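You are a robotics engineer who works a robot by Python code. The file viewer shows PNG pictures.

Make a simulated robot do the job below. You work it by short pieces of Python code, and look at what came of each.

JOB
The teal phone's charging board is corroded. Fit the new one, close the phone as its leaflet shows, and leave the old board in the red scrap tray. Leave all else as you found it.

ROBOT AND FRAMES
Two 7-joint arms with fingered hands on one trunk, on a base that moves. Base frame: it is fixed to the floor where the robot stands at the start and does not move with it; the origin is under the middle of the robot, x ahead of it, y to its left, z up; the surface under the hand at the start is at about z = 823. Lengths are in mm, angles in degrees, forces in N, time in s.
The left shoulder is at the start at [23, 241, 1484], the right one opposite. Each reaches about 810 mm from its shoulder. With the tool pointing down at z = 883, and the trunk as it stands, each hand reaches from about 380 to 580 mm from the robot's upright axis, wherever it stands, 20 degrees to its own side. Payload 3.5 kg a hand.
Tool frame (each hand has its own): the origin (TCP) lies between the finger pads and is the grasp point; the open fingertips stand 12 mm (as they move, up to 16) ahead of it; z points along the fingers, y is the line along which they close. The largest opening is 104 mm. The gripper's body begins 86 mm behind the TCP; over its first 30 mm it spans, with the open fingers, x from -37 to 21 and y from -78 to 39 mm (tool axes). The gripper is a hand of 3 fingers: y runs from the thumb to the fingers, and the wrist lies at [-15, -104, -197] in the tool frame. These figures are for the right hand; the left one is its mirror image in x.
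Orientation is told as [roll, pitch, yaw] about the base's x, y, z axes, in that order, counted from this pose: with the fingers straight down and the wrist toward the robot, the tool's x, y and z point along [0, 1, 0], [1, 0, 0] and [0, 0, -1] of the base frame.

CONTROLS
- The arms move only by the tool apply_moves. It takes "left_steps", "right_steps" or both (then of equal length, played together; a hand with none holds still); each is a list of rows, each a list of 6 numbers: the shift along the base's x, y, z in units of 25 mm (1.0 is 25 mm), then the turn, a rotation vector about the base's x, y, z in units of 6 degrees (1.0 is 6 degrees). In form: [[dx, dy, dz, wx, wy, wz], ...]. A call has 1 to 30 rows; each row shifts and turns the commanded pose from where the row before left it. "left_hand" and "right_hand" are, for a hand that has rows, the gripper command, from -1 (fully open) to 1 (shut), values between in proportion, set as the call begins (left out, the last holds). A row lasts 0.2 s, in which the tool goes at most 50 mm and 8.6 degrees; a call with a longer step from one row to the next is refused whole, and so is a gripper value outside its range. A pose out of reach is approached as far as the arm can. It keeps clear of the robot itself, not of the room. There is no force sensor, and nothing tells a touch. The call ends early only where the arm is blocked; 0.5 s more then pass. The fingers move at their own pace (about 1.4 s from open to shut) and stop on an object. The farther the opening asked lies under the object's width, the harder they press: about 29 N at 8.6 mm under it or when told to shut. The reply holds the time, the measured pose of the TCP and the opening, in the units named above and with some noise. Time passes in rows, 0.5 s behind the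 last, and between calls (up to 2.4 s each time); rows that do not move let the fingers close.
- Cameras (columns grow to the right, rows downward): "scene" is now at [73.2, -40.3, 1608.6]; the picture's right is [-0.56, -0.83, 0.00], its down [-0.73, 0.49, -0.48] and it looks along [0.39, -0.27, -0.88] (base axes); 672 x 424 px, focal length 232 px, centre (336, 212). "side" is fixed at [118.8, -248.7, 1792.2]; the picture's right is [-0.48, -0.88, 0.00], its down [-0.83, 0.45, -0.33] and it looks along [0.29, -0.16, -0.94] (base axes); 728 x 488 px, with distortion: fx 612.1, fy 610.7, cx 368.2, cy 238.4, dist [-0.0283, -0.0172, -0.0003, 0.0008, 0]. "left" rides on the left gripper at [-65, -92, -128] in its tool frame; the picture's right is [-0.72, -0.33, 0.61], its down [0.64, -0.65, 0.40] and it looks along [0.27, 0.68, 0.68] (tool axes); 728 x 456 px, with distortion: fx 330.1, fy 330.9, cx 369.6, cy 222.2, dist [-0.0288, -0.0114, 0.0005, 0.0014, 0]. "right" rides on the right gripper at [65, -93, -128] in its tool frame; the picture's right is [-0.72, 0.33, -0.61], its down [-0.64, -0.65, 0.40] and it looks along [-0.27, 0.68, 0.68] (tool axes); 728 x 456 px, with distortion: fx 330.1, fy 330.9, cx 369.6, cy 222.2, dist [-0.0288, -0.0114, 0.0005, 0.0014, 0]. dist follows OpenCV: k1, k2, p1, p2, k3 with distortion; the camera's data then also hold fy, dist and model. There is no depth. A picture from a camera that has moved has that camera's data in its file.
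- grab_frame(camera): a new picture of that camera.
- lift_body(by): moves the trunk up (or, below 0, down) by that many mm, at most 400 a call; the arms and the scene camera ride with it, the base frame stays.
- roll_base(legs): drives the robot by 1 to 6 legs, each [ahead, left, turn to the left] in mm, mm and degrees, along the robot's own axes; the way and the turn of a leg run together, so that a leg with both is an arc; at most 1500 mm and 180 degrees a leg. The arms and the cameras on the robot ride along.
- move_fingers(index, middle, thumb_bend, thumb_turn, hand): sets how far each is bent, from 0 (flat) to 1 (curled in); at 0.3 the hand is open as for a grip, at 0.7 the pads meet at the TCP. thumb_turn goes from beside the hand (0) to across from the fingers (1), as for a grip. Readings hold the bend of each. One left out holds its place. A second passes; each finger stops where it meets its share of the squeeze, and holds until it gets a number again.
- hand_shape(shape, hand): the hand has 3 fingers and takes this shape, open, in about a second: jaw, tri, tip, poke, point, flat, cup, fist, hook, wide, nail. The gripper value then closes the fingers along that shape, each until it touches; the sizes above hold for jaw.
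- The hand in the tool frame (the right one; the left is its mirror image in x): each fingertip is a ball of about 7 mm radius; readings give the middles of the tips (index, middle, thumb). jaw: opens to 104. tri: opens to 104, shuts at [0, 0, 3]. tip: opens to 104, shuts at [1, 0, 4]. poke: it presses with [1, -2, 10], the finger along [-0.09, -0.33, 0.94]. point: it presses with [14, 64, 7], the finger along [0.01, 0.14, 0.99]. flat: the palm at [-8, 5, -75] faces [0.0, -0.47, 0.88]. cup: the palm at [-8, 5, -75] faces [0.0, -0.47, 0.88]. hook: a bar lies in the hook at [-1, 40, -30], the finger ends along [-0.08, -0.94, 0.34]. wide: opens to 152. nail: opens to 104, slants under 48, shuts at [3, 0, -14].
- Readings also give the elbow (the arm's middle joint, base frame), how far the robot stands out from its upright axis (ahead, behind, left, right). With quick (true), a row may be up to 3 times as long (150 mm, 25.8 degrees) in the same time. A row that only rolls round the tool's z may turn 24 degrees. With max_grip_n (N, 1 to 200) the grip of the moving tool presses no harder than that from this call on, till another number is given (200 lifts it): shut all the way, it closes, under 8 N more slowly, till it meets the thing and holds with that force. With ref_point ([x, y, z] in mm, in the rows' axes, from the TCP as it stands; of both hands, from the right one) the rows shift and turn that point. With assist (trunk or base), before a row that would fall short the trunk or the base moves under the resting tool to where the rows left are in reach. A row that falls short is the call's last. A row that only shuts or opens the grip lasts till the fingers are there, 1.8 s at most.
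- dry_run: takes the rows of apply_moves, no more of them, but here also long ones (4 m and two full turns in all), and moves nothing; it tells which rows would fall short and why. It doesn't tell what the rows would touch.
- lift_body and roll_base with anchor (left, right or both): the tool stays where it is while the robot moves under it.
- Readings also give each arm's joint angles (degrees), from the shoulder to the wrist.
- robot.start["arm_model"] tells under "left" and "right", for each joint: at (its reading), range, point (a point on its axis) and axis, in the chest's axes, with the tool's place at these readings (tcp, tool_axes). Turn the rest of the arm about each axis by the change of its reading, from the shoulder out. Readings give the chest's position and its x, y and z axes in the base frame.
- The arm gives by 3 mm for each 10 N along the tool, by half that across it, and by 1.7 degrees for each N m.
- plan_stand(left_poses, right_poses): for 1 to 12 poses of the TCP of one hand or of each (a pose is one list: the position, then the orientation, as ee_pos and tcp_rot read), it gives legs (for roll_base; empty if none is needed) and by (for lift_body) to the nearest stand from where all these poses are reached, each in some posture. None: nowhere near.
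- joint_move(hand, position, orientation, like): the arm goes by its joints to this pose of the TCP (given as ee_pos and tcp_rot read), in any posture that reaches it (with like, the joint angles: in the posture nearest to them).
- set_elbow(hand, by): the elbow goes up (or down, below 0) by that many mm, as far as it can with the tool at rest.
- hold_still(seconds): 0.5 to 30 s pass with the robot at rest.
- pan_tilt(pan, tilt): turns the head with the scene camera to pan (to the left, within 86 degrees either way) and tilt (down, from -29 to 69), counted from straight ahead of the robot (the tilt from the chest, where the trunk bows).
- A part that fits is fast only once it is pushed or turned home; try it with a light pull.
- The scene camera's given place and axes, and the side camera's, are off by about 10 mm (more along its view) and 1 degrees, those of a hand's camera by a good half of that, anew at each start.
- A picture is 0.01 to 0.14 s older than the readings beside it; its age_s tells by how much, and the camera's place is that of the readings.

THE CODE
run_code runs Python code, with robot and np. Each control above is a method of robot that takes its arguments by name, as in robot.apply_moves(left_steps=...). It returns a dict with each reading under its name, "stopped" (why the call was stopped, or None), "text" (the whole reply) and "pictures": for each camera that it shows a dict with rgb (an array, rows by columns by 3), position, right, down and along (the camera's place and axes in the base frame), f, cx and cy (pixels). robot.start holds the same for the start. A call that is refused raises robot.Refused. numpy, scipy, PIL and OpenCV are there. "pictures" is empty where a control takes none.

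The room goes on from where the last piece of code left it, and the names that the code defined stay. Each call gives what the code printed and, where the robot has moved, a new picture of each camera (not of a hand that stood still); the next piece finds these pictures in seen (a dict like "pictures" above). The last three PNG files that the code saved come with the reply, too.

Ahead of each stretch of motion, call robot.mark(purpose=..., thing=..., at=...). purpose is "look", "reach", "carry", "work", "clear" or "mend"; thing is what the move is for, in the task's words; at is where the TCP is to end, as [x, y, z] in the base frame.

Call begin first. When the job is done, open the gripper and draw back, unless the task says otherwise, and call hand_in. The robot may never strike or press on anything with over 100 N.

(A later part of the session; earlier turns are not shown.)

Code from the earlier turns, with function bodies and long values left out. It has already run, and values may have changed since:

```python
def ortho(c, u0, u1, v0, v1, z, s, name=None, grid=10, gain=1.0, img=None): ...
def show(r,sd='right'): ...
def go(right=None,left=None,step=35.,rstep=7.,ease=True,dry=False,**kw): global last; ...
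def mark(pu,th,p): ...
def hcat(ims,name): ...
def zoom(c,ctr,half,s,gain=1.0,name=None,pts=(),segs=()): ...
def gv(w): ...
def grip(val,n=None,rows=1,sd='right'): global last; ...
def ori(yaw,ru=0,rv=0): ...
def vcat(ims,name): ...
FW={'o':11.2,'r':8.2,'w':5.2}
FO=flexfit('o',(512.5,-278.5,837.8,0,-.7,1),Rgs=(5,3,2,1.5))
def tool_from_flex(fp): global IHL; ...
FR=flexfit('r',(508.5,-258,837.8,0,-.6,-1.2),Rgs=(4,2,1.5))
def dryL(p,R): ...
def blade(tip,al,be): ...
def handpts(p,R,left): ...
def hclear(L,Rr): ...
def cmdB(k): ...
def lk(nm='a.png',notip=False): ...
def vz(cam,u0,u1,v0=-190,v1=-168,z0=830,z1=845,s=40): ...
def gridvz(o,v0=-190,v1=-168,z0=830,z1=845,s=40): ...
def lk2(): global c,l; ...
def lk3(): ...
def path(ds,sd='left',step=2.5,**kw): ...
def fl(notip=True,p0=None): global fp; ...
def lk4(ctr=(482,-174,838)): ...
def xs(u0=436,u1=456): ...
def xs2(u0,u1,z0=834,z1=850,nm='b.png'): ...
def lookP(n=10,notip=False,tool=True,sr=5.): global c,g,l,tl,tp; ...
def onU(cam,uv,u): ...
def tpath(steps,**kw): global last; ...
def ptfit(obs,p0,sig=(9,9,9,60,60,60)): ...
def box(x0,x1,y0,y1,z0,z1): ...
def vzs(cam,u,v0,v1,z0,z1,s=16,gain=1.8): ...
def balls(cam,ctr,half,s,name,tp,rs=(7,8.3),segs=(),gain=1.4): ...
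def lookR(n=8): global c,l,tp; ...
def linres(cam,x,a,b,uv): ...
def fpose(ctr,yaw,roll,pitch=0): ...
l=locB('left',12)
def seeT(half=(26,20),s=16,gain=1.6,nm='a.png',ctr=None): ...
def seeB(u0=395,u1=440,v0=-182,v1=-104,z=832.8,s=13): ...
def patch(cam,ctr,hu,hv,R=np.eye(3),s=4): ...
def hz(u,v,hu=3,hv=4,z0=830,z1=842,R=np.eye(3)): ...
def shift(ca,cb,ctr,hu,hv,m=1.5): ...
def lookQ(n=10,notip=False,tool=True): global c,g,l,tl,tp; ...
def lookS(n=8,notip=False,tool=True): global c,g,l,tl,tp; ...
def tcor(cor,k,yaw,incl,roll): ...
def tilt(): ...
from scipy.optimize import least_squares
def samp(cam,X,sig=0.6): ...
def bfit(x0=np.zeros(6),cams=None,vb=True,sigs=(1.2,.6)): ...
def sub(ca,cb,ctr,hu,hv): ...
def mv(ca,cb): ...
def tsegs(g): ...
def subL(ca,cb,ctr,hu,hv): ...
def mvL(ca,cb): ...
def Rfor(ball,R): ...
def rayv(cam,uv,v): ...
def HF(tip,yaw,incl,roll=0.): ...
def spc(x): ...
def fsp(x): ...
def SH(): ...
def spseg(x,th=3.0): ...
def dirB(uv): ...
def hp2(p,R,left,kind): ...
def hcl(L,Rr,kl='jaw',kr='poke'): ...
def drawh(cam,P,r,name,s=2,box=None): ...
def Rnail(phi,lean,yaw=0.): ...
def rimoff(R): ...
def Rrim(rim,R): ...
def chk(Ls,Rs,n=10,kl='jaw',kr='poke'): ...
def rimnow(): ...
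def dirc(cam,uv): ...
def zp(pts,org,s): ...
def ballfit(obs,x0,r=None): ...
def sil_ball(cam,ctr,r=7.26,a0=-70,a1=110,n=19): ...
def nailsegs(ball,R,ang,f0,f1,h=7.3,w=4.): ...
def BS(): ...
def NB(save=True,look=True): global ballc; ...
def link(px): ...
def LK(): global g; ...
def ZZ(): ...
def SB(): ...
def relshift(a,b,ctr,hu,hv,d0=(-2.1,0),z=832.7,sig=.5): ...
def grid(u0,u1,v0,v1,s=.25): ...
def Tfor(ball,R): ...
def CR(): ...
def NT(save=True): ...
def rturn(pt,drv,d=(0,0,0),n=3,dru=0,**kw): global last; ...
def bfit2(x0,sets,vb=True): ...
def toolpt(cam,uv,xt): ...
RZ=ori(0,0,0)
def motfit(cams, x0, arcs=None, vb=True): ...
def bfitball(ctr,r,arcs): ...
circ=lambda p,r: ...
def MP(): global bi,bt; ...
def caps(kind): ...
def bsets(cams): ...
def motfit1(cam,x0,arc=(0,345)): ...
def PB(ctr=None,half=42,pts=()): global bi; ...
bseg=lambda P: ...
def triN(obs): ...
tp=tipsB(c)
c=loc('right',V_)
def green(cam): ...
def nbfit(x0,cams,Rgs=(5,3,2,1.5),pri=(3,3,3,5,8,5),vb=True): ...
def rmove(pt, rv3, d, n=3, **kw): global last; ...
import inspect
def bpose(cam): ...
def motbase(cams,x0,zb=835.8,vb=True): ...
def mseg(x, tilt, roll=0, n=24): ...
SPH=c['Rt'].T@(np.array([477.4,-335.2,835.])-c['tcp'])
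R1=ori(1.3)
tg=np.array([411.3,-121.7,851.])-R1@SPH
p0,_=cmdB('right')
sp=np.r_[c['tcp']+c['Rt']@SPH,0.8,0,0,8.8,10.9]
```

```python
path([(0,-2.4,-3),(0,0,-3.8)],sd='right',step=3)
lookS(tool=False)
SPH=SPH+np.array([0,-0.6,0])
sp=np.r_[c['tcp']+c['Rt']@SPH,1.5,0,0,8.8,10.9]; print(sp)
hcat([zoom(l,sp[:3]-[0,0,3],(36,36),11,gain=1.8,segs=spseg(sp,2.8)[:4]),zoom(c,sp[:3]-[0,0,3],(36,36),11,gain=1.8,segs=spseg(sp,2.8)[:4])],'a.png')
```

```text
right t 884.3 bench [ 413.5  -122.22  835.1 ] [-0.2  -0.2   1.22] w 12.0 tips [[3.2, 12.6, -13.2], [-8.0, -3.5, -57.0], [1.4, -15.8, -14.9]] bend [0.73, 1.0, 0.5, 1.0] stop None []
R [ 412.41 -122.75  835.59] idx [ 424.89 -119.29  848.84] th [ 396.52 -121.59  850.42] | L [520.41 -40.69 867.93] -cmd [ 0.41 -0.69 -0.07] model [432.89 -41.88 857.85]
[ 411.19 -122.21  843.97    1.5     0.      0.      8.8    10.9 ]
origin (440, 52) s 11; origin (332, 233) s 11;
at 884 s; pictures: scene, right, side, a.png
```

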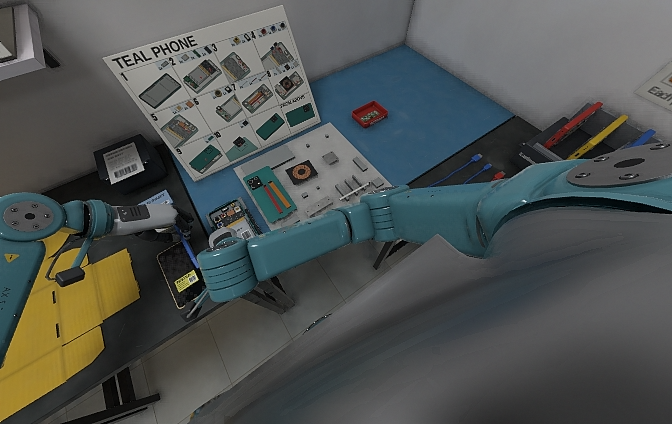

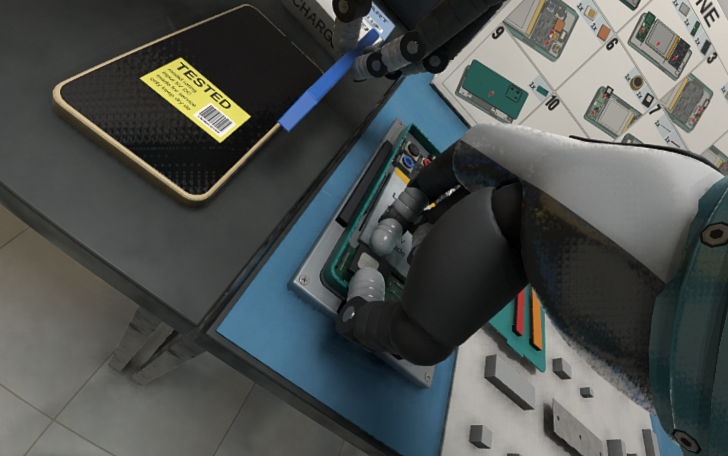

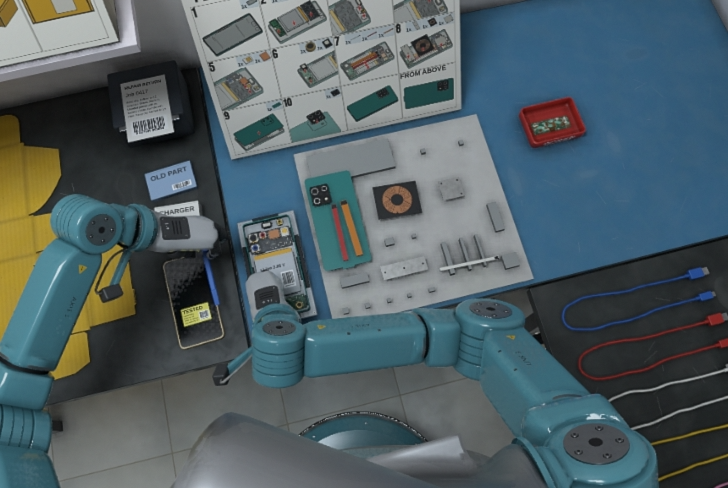

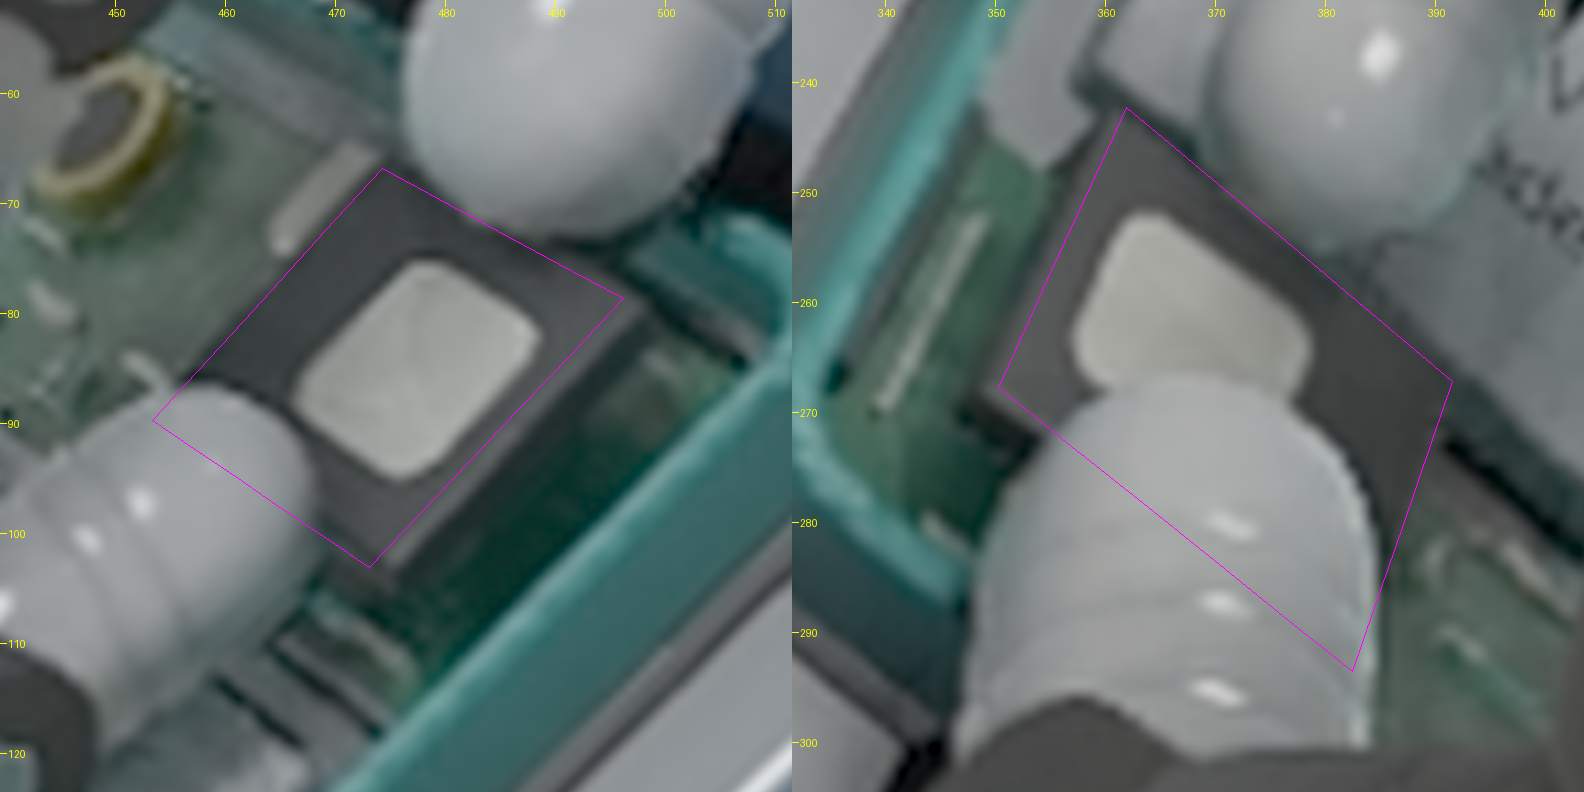

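```python
mark('clear','speaker',[412.4,-122.7,836])
grip(gv(24),None,rows=3)
lookS(tool=False)
sp=np.r_[411.3,-121.7,835.5,1.,0,0,8.8,10.9]
hcat([zoom(l,sp[:3],(36,36),11,gain=1.8,segs=spseg(sp,2.8)[:4]),zoom(c,sp[:3],(36,36),11,gain=1.8,segs=spseg(sp,2.8)[:4])],'a.png')
```

```text
right t 885.9 bench [ 413.38 -122.15  835.3 ] [-0.2  -0.2   1.22] w 24.2 tips [[2.7, 19.5, -14.6], [-9.6, -4.4, -48.9], [2.1, -20.2, -14.3]] bend [0.71, 0.93, 0.5, 1.0] stop None []
R [ 412.27 -122.58  835.74] idx [ 431.65 -119.49  850.42] th [ 391.97 -120.8   849.94] | L [520.93 -40.36 868.27] -cmd [ 0.93 -0.36  0.27] model [433.41 -41.58 858.2 ]
origin (445, 57) s 11; origin (326, 236) s 11;
at 886 s; pictures: scene, right, side, a.png
```

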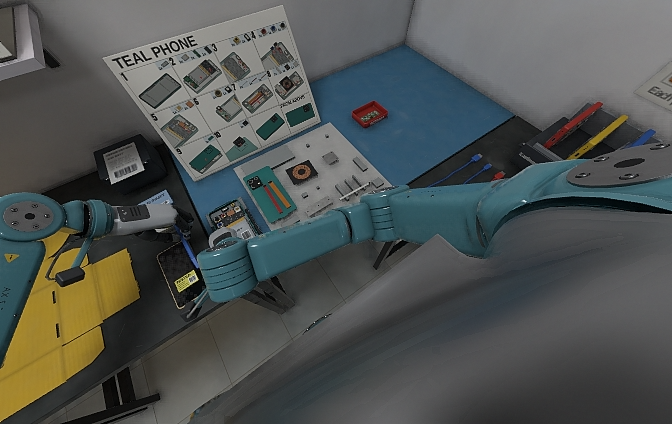

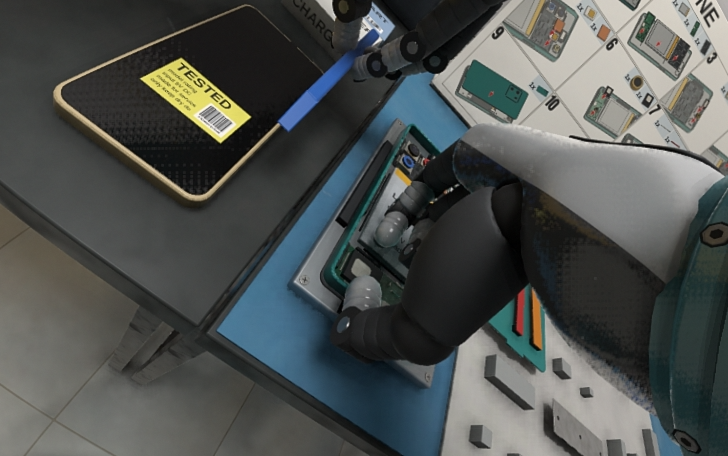

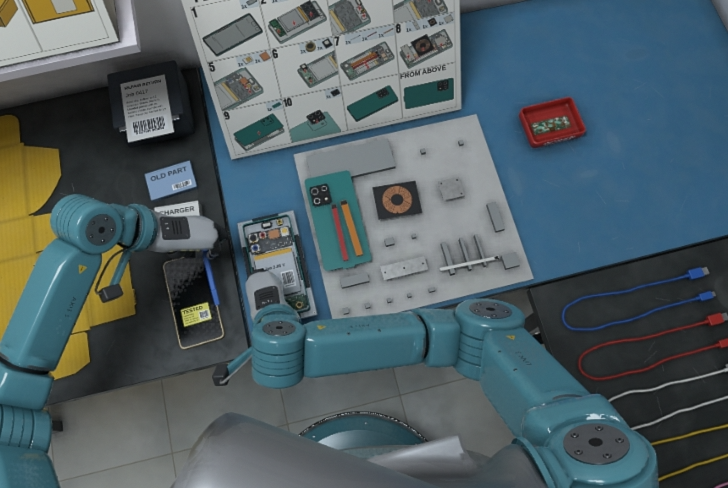

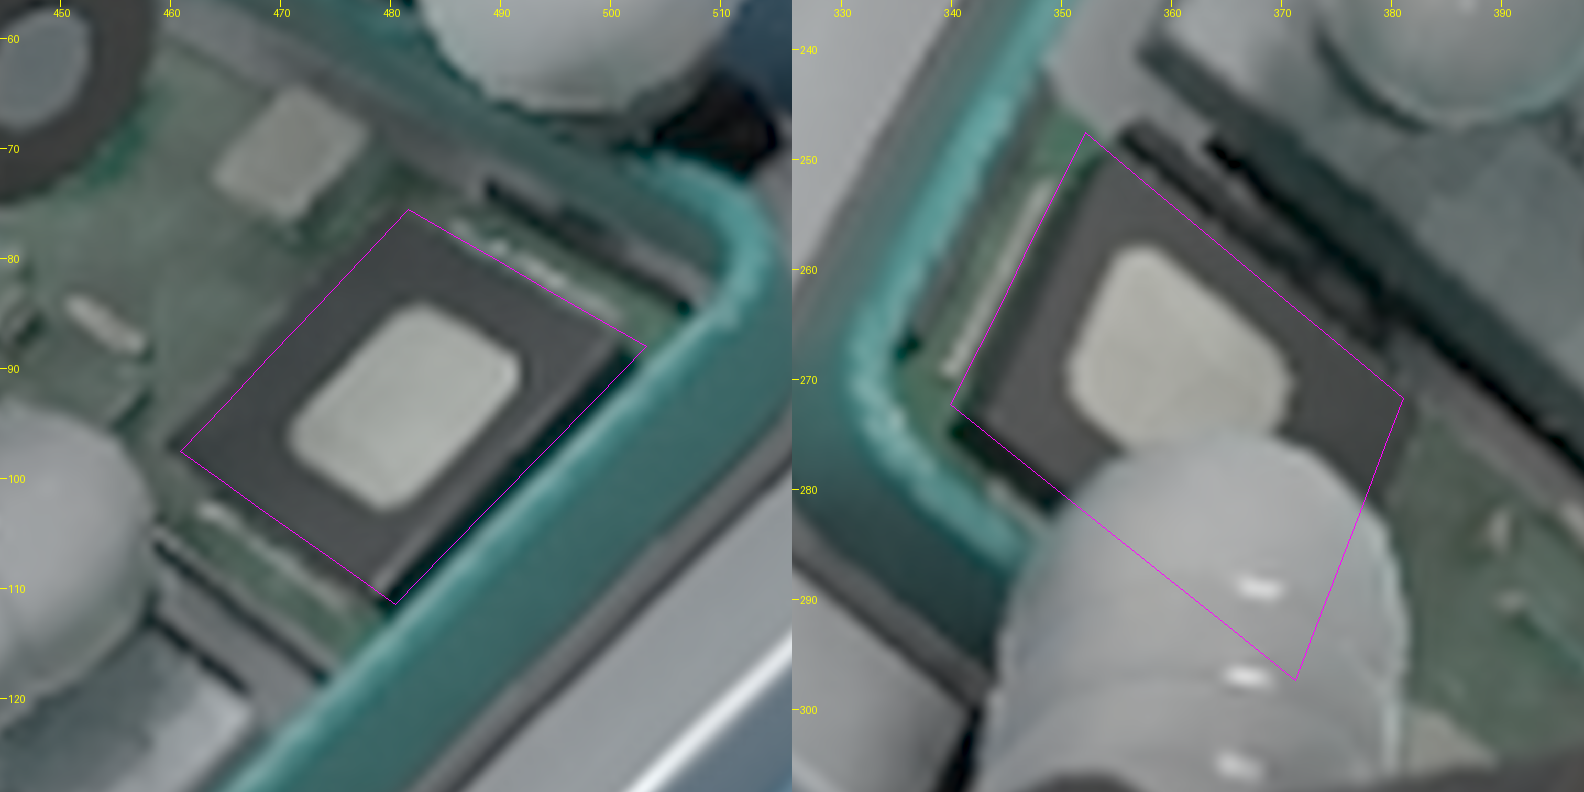

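```python
mark('reach','speaker',[412,-126,850])
go(right=[([412,-126,859],RZ)],step=12)
r=robot.hand_shape(shape='poke',hand='right'); last=r; show(r,'right')
go(right=[Rfor([412.5,-125.5,846],RZ)],step=6)
PB(ctr=[411.3,-122,836],half=36)
```

```text
right t 886.7 bench [ 411.79 -122.78  860.4 ] [ 0.   -0.1   0.12] w 24.2 tips [[2.7, 19.5, -14.6], [-9.6, -4.4, -48.9], [2.1, -20.2, -14.3]] bend [0.71, 0.93, 0.5, 1.0] stop None []
right t 888.3 bench [ 411.96 -123.04  860.1 ] [ 0.   -0.1   0.12] w 0.0 tips [[0.7, 6.5, 4.7], [-8.7, -2.2, -44.0], [11.0, 1.1, -36.5]] bend [0.66, 0.91, 1.0, 0.94] stop None []
right t 889.3 bench [ 413.15 -124.8   849.3 ] [-0.1  -0.2   0.02] w 0.0 tips [[2.4, 0.5, 3.0], [-8.8, -3.7, -46.5], [6.9, -3.2, -40.4]] bend [0.71, 0.93, 1.0, 1.0] stop None []
R [ 412.7  -125.81  851.08] idx [ 413.21 -123.42  848.07] th [ 409.35 -118.78  891.44] | L [520.51 -40.76 867.79] -cmd [ 0.51 -0.76 -0.21] model [432.99 -41.97 857.72]
ball(model) [ 413.62 -124.37  847.45] read [ 413.2 -123.4  848.1] R-cmd [1.11 1.15 1.46]
origin (444, 57) s 11.11111111111111; origin (305, 242) s 11.11111111111111;
at 889 s; pictures: scene, right, side, a.png
```

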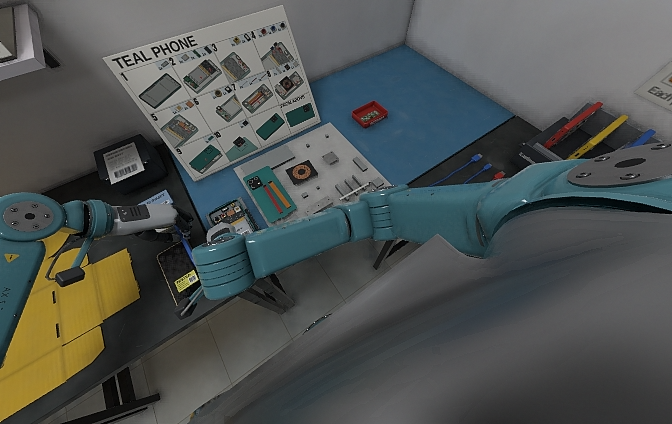

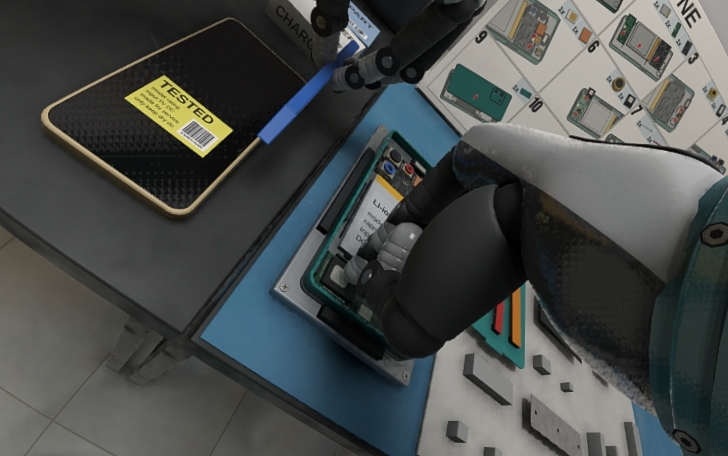

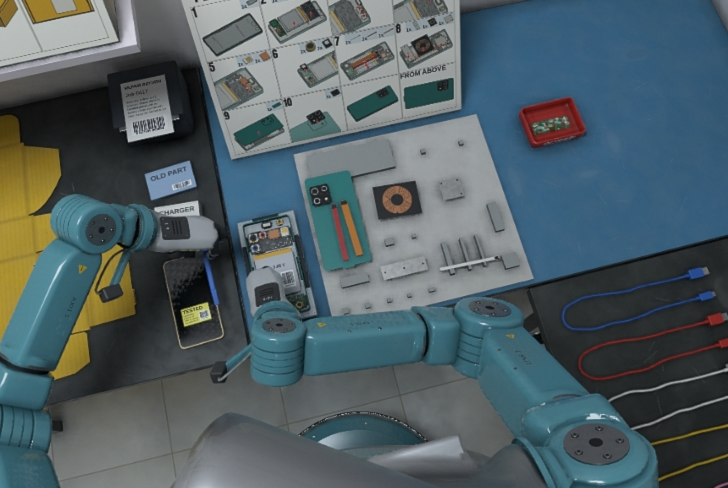

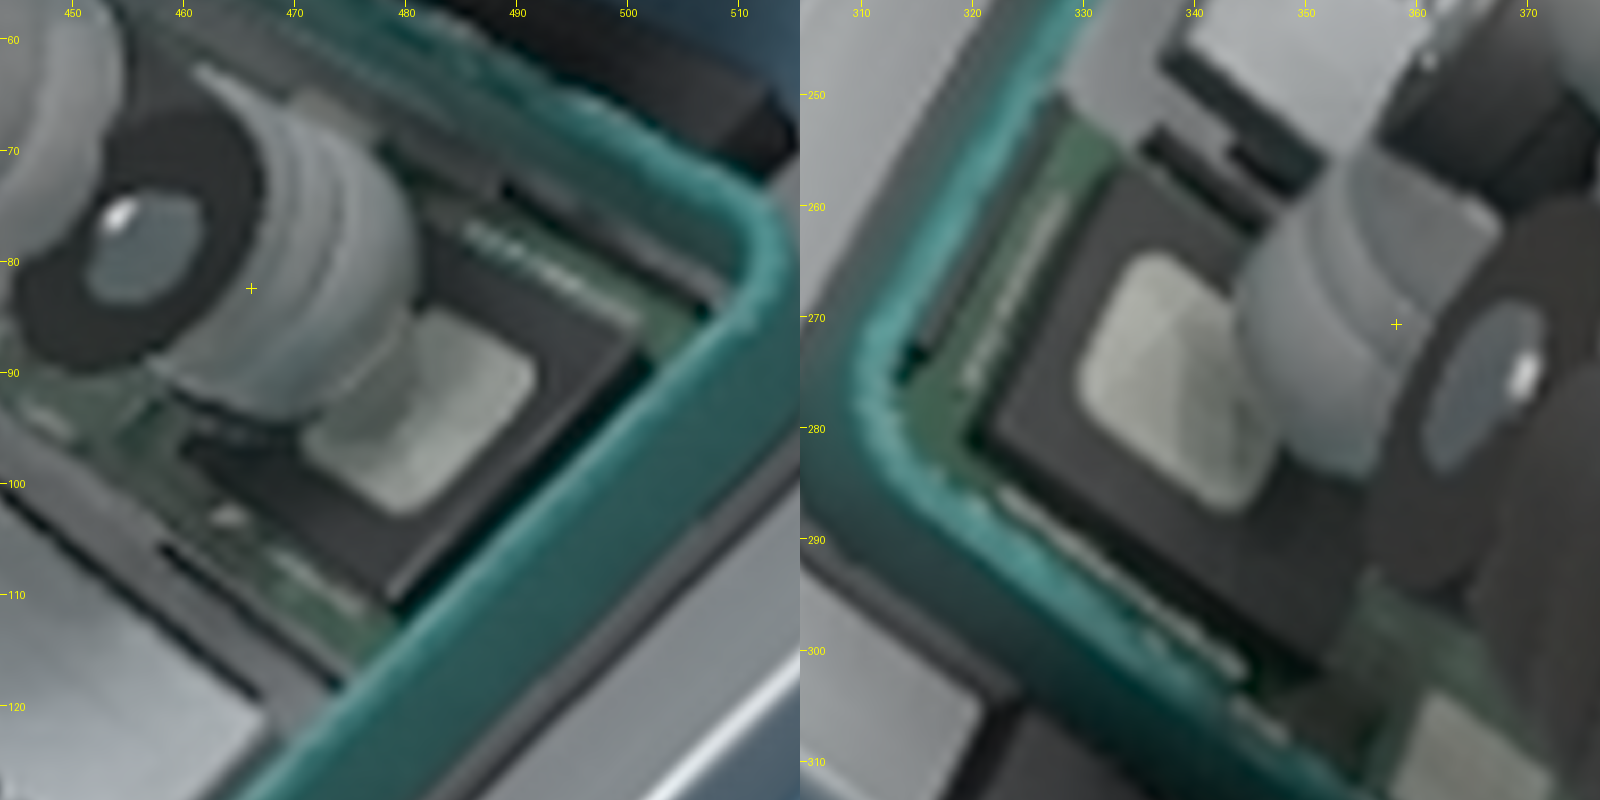

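```python
obs=[(l,[(500.9,85.1),(478.4,110.05),(459.5,96.55)],[2,3,0]),(c,[(334.4,256.6),(321.6,279.75),(352.2,300.9)],[3,2,1])]
r_=least_squares(lambda x:fsp(np.r_[x,8.8,10.9]),[411.3,-122,835.5,1,0,0]); print(r_.x.round(2),r_.fun.round(1)); print(spc(np.r_[r_.x,8.8,10.9]).round(1))
hcat([ortho(l,396,428,-140,-104,835.5,18,gain=2,grid=5),ortho(c,396,428,-140,-104,835.5,18,gain=2,grid=5)],'a.png')
```

```text
[ 411.09 -122.73  836.71    1.26    0.4     2.71] [-0.1  0.4  0.3 -0.1 -0.2 -0.1 -0.9 -1.2  0.5 -0.3  0.5  1.6]
[[ 420.1 -133.4  836.2]
 [ 402.5 -133.8  837.1]
 [ 402.1 -112.   837.2]
 [ 419.6 -111.6  836.4]]
at 889 s; pictures: a.png
```

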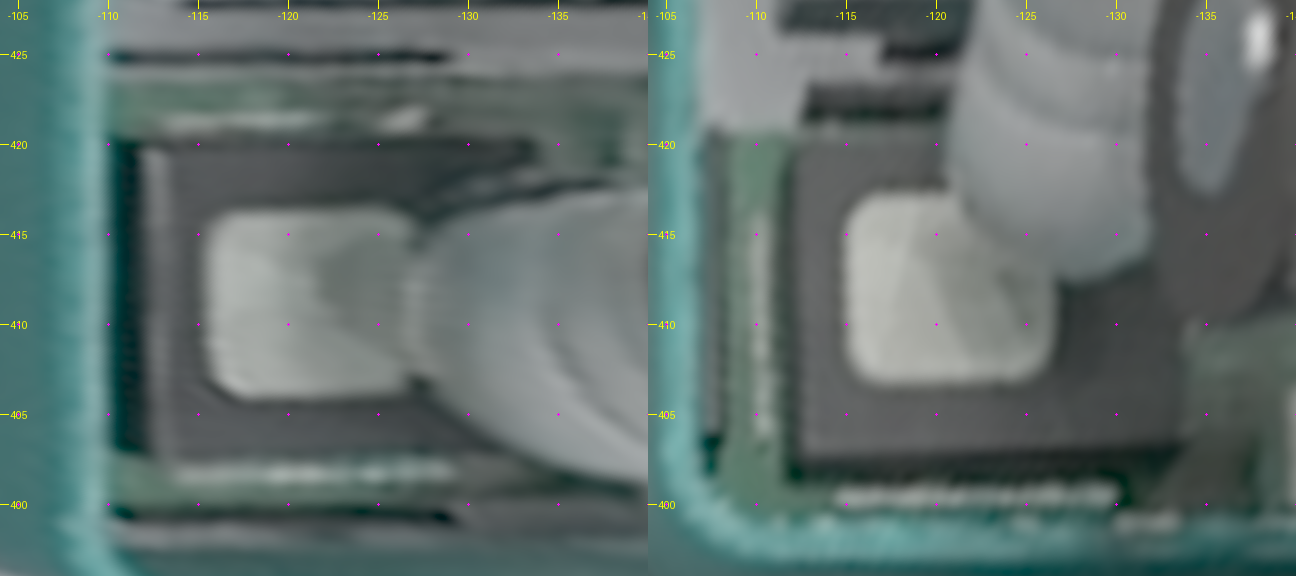

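```python
mark('work','speaker',[411.5,-122.5,843])
path([(-1,0,-3.4),(0,0,-2.6),(0,3.0,-0.4)],sd='right',step=1.5)
PB(ctr=[411.3,-122,836],half=36)
hcat([ortho(l,396,428,-140,-104,835.5,18,gain=2,grid=5),ortho(c,396,428,-140,-104,835.5,18,gain=2,grid=5)],'b.png')
```

```text
right t 891.2 bench [ 411.93 -122.54  845.8 ] [-0.   -0.5   0.02] w 0.0 tips [[1.7, -0.5, 3.5], [-8.8, -3.7, -46.5], [6.9, -3.2, -40.4]] bend [0.71, 0.93, 1.0, 1.0] stop None []
R [ 411.57 -122.72  846.4 ] idx [ 411.1  -121.03  842.89] th [ 407.99 -115.76  886.76] | L [520.26 -41.04 867.81] -cmd [ 0.26 -1.04 -0.19] model [432.74 -42.23 857.73]
ball(model) [ 412.51 -121.27  842.79] read [ 411.1 -121.   842.9] R-cmd [0.98 1.24 3.18]
origin (444, 57) s 11.11111111111111; origin (315, 241) s 11.11111111111111;
at 891 s; pictures: scene, right, side, a.png, b.png
```

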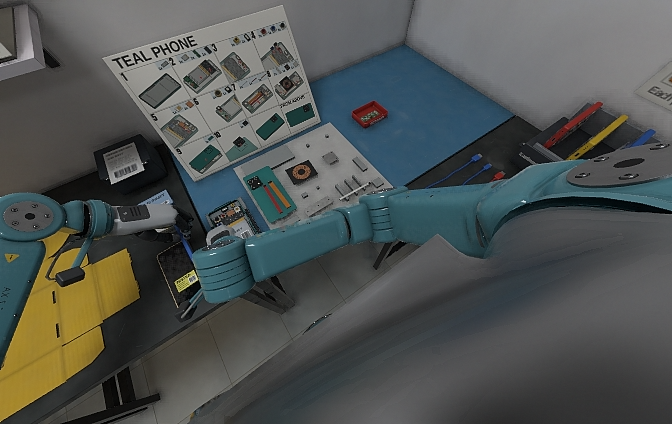

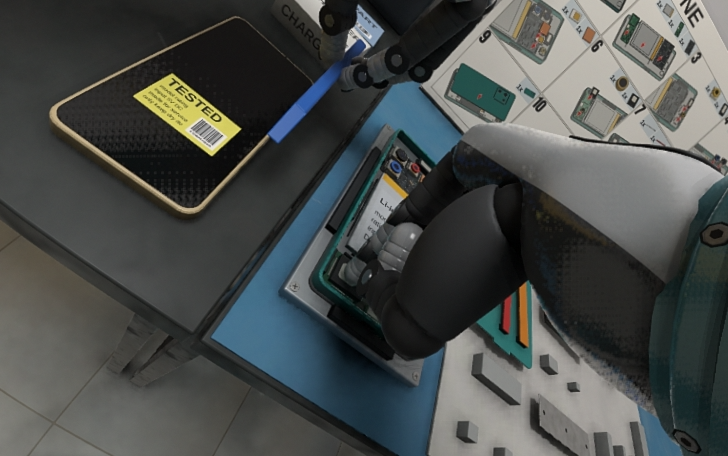

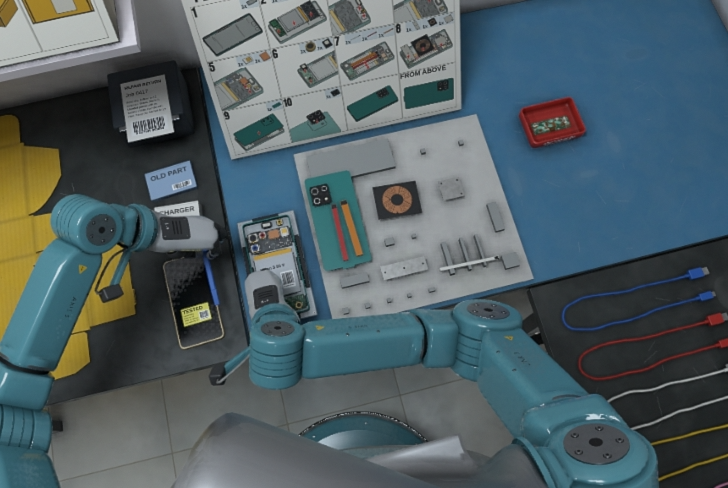

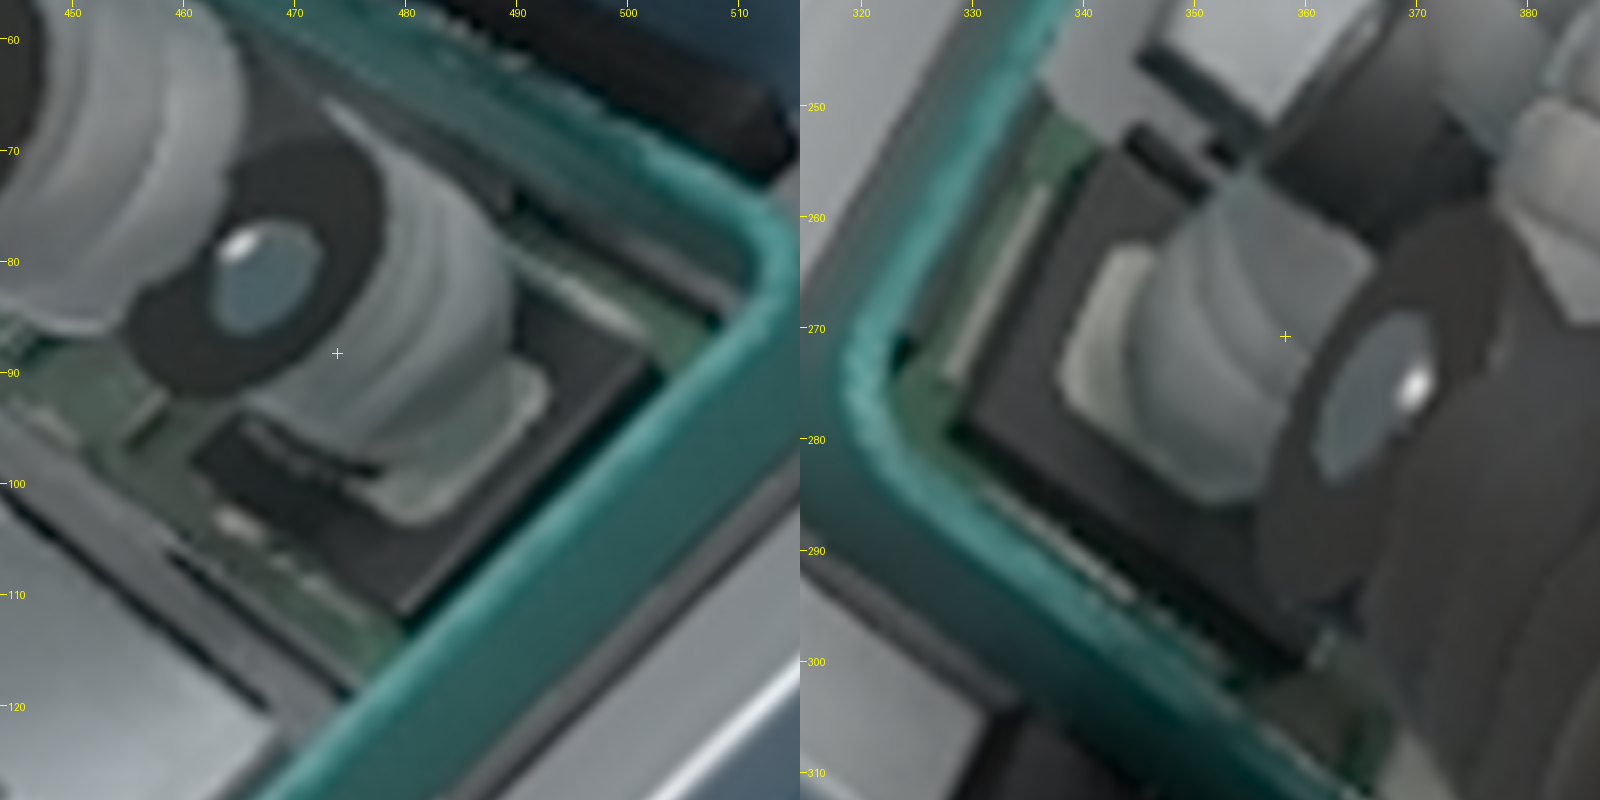

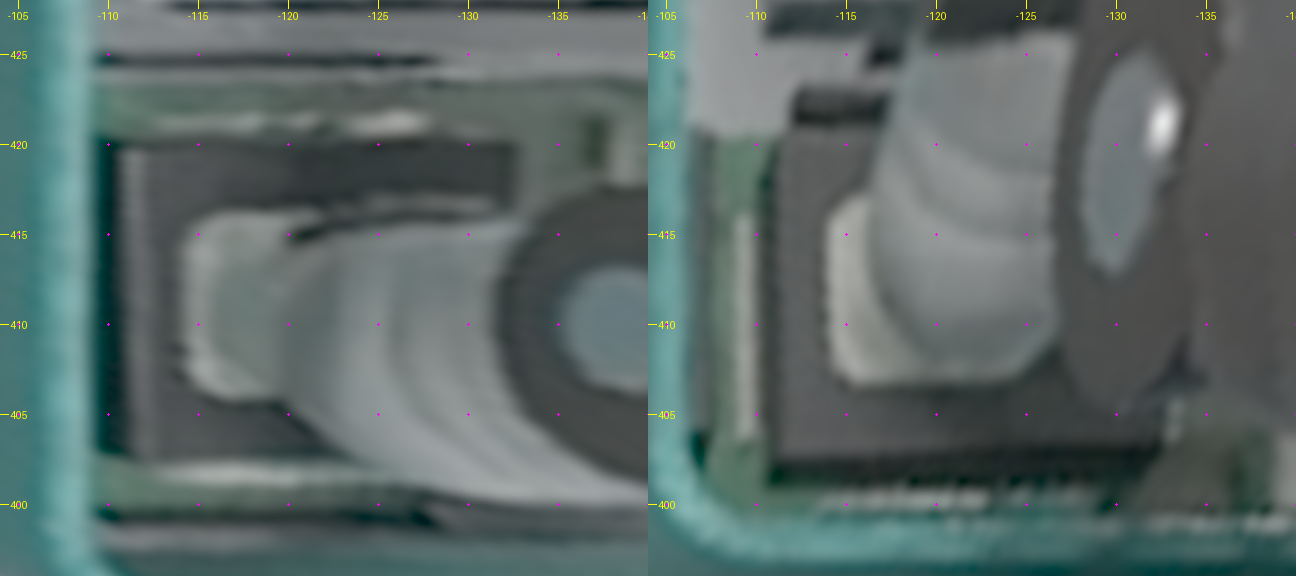

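```python
path([(0.5,-1.0,-2.6)],sd='right',step=1.3)
print(last['right_ee_pos'])
mark('clear','speaker',[450,-165,870])
p0,_=cmdB('right')
go(right=[(p0+[0,0,12],RZ),([470,-170,870],RZ)],step=20)
lookS(tool=False); cBD,lBD=c,l
vcat([ortho(c,394,432,-184,-102,835.5,16,gain=1.6,grid=5),ortho(l,394,432,-184,-102,835.5,16,gain=1.8,grid=5)],'b.png')
```

```text
right t 892.0 bench [ 412.49 -122.7   845.8 ] [ 0.2  -0.5   0.12] w 0.0 tips [[2.7, -1.2, 1.7], [-8.8, -3.7, -46.5], [6.9, -3.2, -40.4]] bend [0.71, 0.93, 1.0, 1.0] stop None []
[367.4, -224.1, 845.8]
right t 893.6 bench [ 469.76 -167.54  871.4 ] [-0.1  -0.1  -0.18] w 0.0 tips [[2.5, 0.5, 3.0], [-8.8, -3.7, -46.5], [6.9, -3.2, -40.4]] bend [0.71, 0.93, 1.0, 1.0] stop None []
R [ 470.38 -168.31  871.36] idx [ 470.89 -165.82  868.36] th [ 467.16 -161.33  911.74] | L [520.61 -40.43 868.11] -cmd [ 0.61 -0.43  0.11] model [433.09 -41.66 858.03]
at 894 s; pictures: scene, right, side, b.png
```

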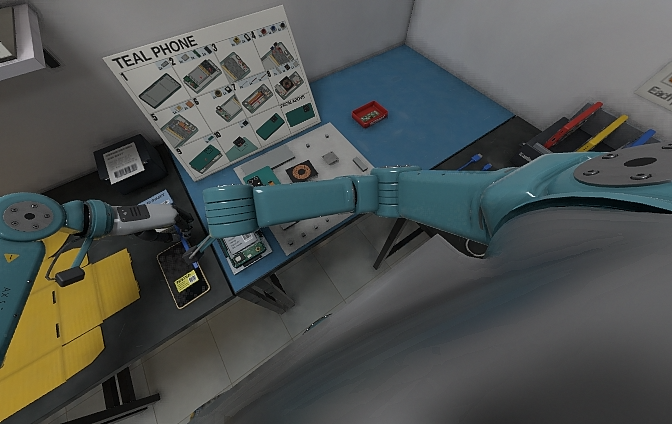

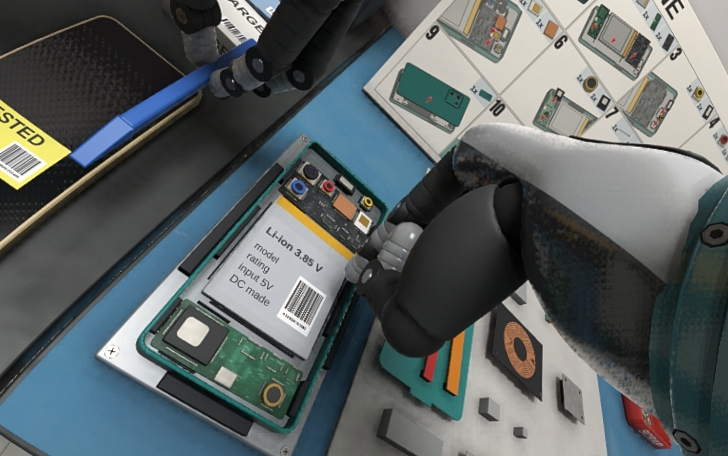

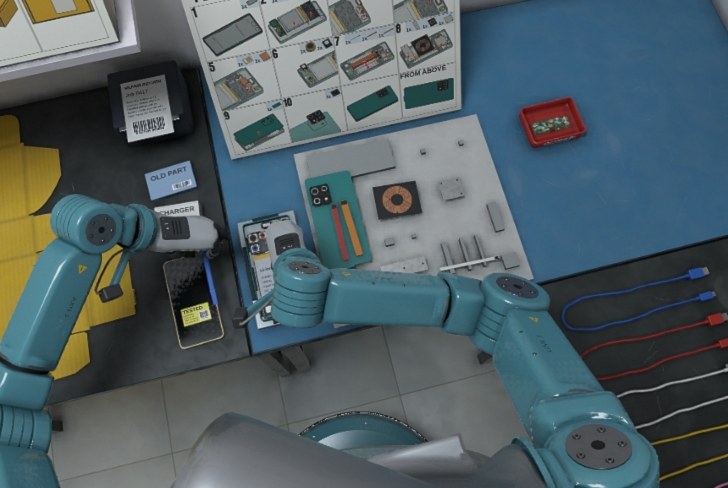

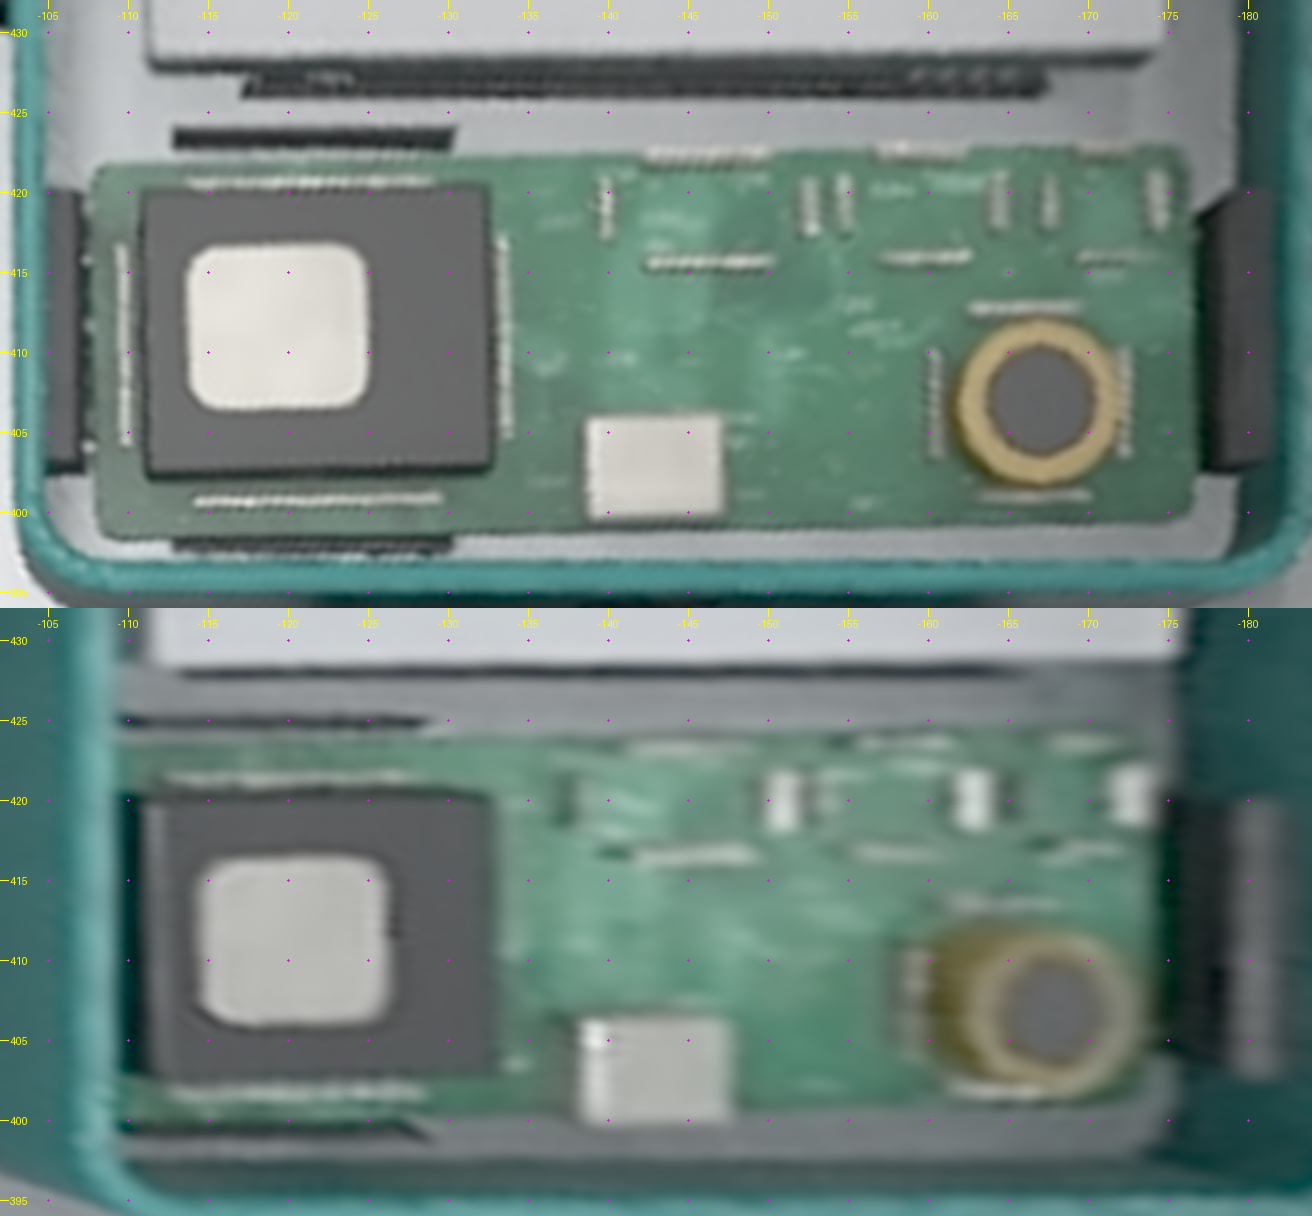

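```python
vcat([ortho(c,500,545,-184,-130,833.9,18,gain=2.0,grid=5),ortho(l,500,545,-184,-130,833.9,18,gain=2.2,grid=5)],'b.png')
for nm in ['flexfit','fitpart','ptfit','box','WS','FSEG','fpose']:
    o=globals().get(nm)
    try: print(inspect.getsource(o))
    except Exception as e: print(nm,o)
print(FO,FR,FW)
```

```text
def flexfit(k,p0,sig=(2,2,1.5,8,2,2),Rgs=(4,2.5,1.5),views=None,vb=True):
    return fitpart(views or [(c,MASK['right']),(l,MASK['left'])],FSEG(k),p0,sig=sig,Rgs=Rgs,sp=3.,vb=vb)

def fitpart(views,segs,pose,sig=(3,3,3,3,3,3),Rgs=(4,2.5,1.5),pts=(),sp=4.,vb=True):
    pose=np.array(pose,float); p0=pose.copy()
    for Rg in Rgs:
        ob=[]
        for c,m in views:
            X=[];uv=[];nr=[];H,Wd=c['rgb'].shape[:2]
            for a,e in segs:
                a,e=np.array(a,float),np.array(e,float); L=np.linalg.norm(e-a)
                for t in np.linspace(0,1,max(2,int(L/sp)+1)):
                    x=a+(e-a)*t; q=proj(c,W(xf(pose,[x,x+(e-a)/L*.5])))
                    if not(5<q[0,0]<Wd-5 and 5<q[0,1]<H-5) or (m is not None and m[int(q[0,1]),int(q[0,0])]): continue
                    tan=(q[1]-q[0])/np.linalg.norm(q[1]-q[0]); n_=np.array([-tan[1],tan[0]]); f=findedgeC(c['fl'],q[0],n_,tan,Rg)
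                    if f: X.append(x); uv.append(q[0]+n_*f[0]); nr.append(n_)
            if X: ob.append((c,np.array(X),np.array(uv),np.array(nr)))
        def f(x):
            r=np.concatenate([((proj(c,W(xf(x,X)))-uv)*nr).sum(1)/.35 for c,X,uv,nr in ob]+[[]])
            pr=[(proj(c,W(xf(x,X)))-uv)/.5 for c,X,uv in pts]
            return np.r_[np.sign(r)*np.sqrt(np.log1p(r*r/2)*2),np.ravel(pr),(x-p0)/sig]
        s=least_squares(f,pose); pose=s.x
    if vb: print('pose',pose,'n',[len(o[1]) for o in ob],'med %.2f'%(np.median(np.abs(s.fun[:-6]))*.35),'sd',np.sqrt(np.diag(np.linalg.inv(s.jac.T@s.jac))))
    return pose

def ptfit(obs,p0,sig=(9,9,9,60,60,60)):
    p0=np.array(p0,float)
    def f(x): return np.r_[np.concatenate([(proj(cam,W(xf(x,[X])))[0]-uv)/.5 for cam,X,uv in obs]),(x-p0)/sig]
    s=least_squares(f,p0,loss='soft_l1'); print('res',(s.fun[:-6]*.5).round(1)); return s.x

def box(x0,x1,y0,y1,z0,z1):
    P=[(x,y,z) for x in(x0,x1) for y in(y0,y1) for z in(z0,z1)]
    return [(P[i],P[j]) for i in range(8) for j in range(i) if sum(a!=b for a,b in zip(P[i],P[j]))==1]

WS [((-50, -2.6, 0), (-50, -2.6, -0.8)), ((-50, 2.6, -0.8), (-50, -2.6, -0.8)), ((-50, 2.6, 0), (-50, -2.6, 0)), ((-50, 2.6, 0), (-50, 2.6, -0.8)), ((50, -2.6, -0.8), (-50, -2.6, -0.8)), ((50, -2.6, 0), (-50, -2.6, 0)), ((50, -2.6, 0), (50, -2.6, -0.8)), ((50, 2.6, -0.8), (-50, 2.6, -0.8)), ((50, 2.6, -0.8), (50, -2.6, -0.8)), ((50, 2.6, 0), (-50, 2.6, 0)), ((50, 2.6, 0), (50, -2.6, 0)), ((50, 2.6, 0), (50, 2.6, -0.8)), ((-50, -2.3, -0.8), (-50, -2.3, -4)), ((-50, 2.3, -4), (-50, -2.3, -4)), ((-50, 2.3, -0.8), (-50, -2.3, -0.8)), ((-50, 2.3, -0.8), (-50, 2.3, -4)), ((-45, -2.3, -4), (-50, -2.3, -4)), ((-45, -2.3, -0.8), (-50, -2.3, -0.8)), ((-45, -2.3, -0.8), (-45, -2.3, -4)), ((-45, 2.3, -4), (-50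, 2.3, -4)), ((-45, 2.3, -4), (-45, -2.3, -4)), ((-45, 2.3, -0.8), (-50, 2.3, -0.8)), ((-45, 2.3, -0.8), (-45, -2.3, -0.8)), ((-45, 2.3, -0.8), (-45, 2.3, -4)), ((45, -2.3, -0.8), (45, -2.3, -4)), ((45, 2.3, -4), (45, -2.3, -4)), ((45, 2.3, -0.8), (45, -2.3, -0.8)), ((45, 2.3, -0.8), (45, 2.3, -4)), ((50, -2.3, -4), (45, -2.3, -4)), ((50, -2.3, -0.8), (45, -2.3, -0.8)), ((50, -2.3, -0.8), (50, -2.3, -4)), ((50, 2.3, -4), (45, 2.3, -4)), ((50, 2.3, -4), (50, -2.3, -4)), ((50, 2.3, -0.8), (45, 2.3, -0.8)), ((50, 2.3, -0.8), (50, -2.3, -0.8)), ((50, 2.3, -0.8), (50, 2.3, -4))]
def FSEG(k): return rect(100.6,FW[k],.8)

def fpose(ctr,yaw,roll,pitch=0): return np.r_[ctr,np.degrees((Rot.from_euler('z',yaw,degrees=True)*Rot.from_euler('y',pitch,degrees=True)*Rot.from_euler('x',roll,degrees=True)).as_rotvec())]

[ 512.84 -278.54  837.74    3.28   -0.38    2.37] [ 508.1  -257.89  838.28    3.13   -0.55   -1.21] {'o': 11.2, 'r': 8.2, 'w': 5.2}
at 894 s; pictures: b.png
```

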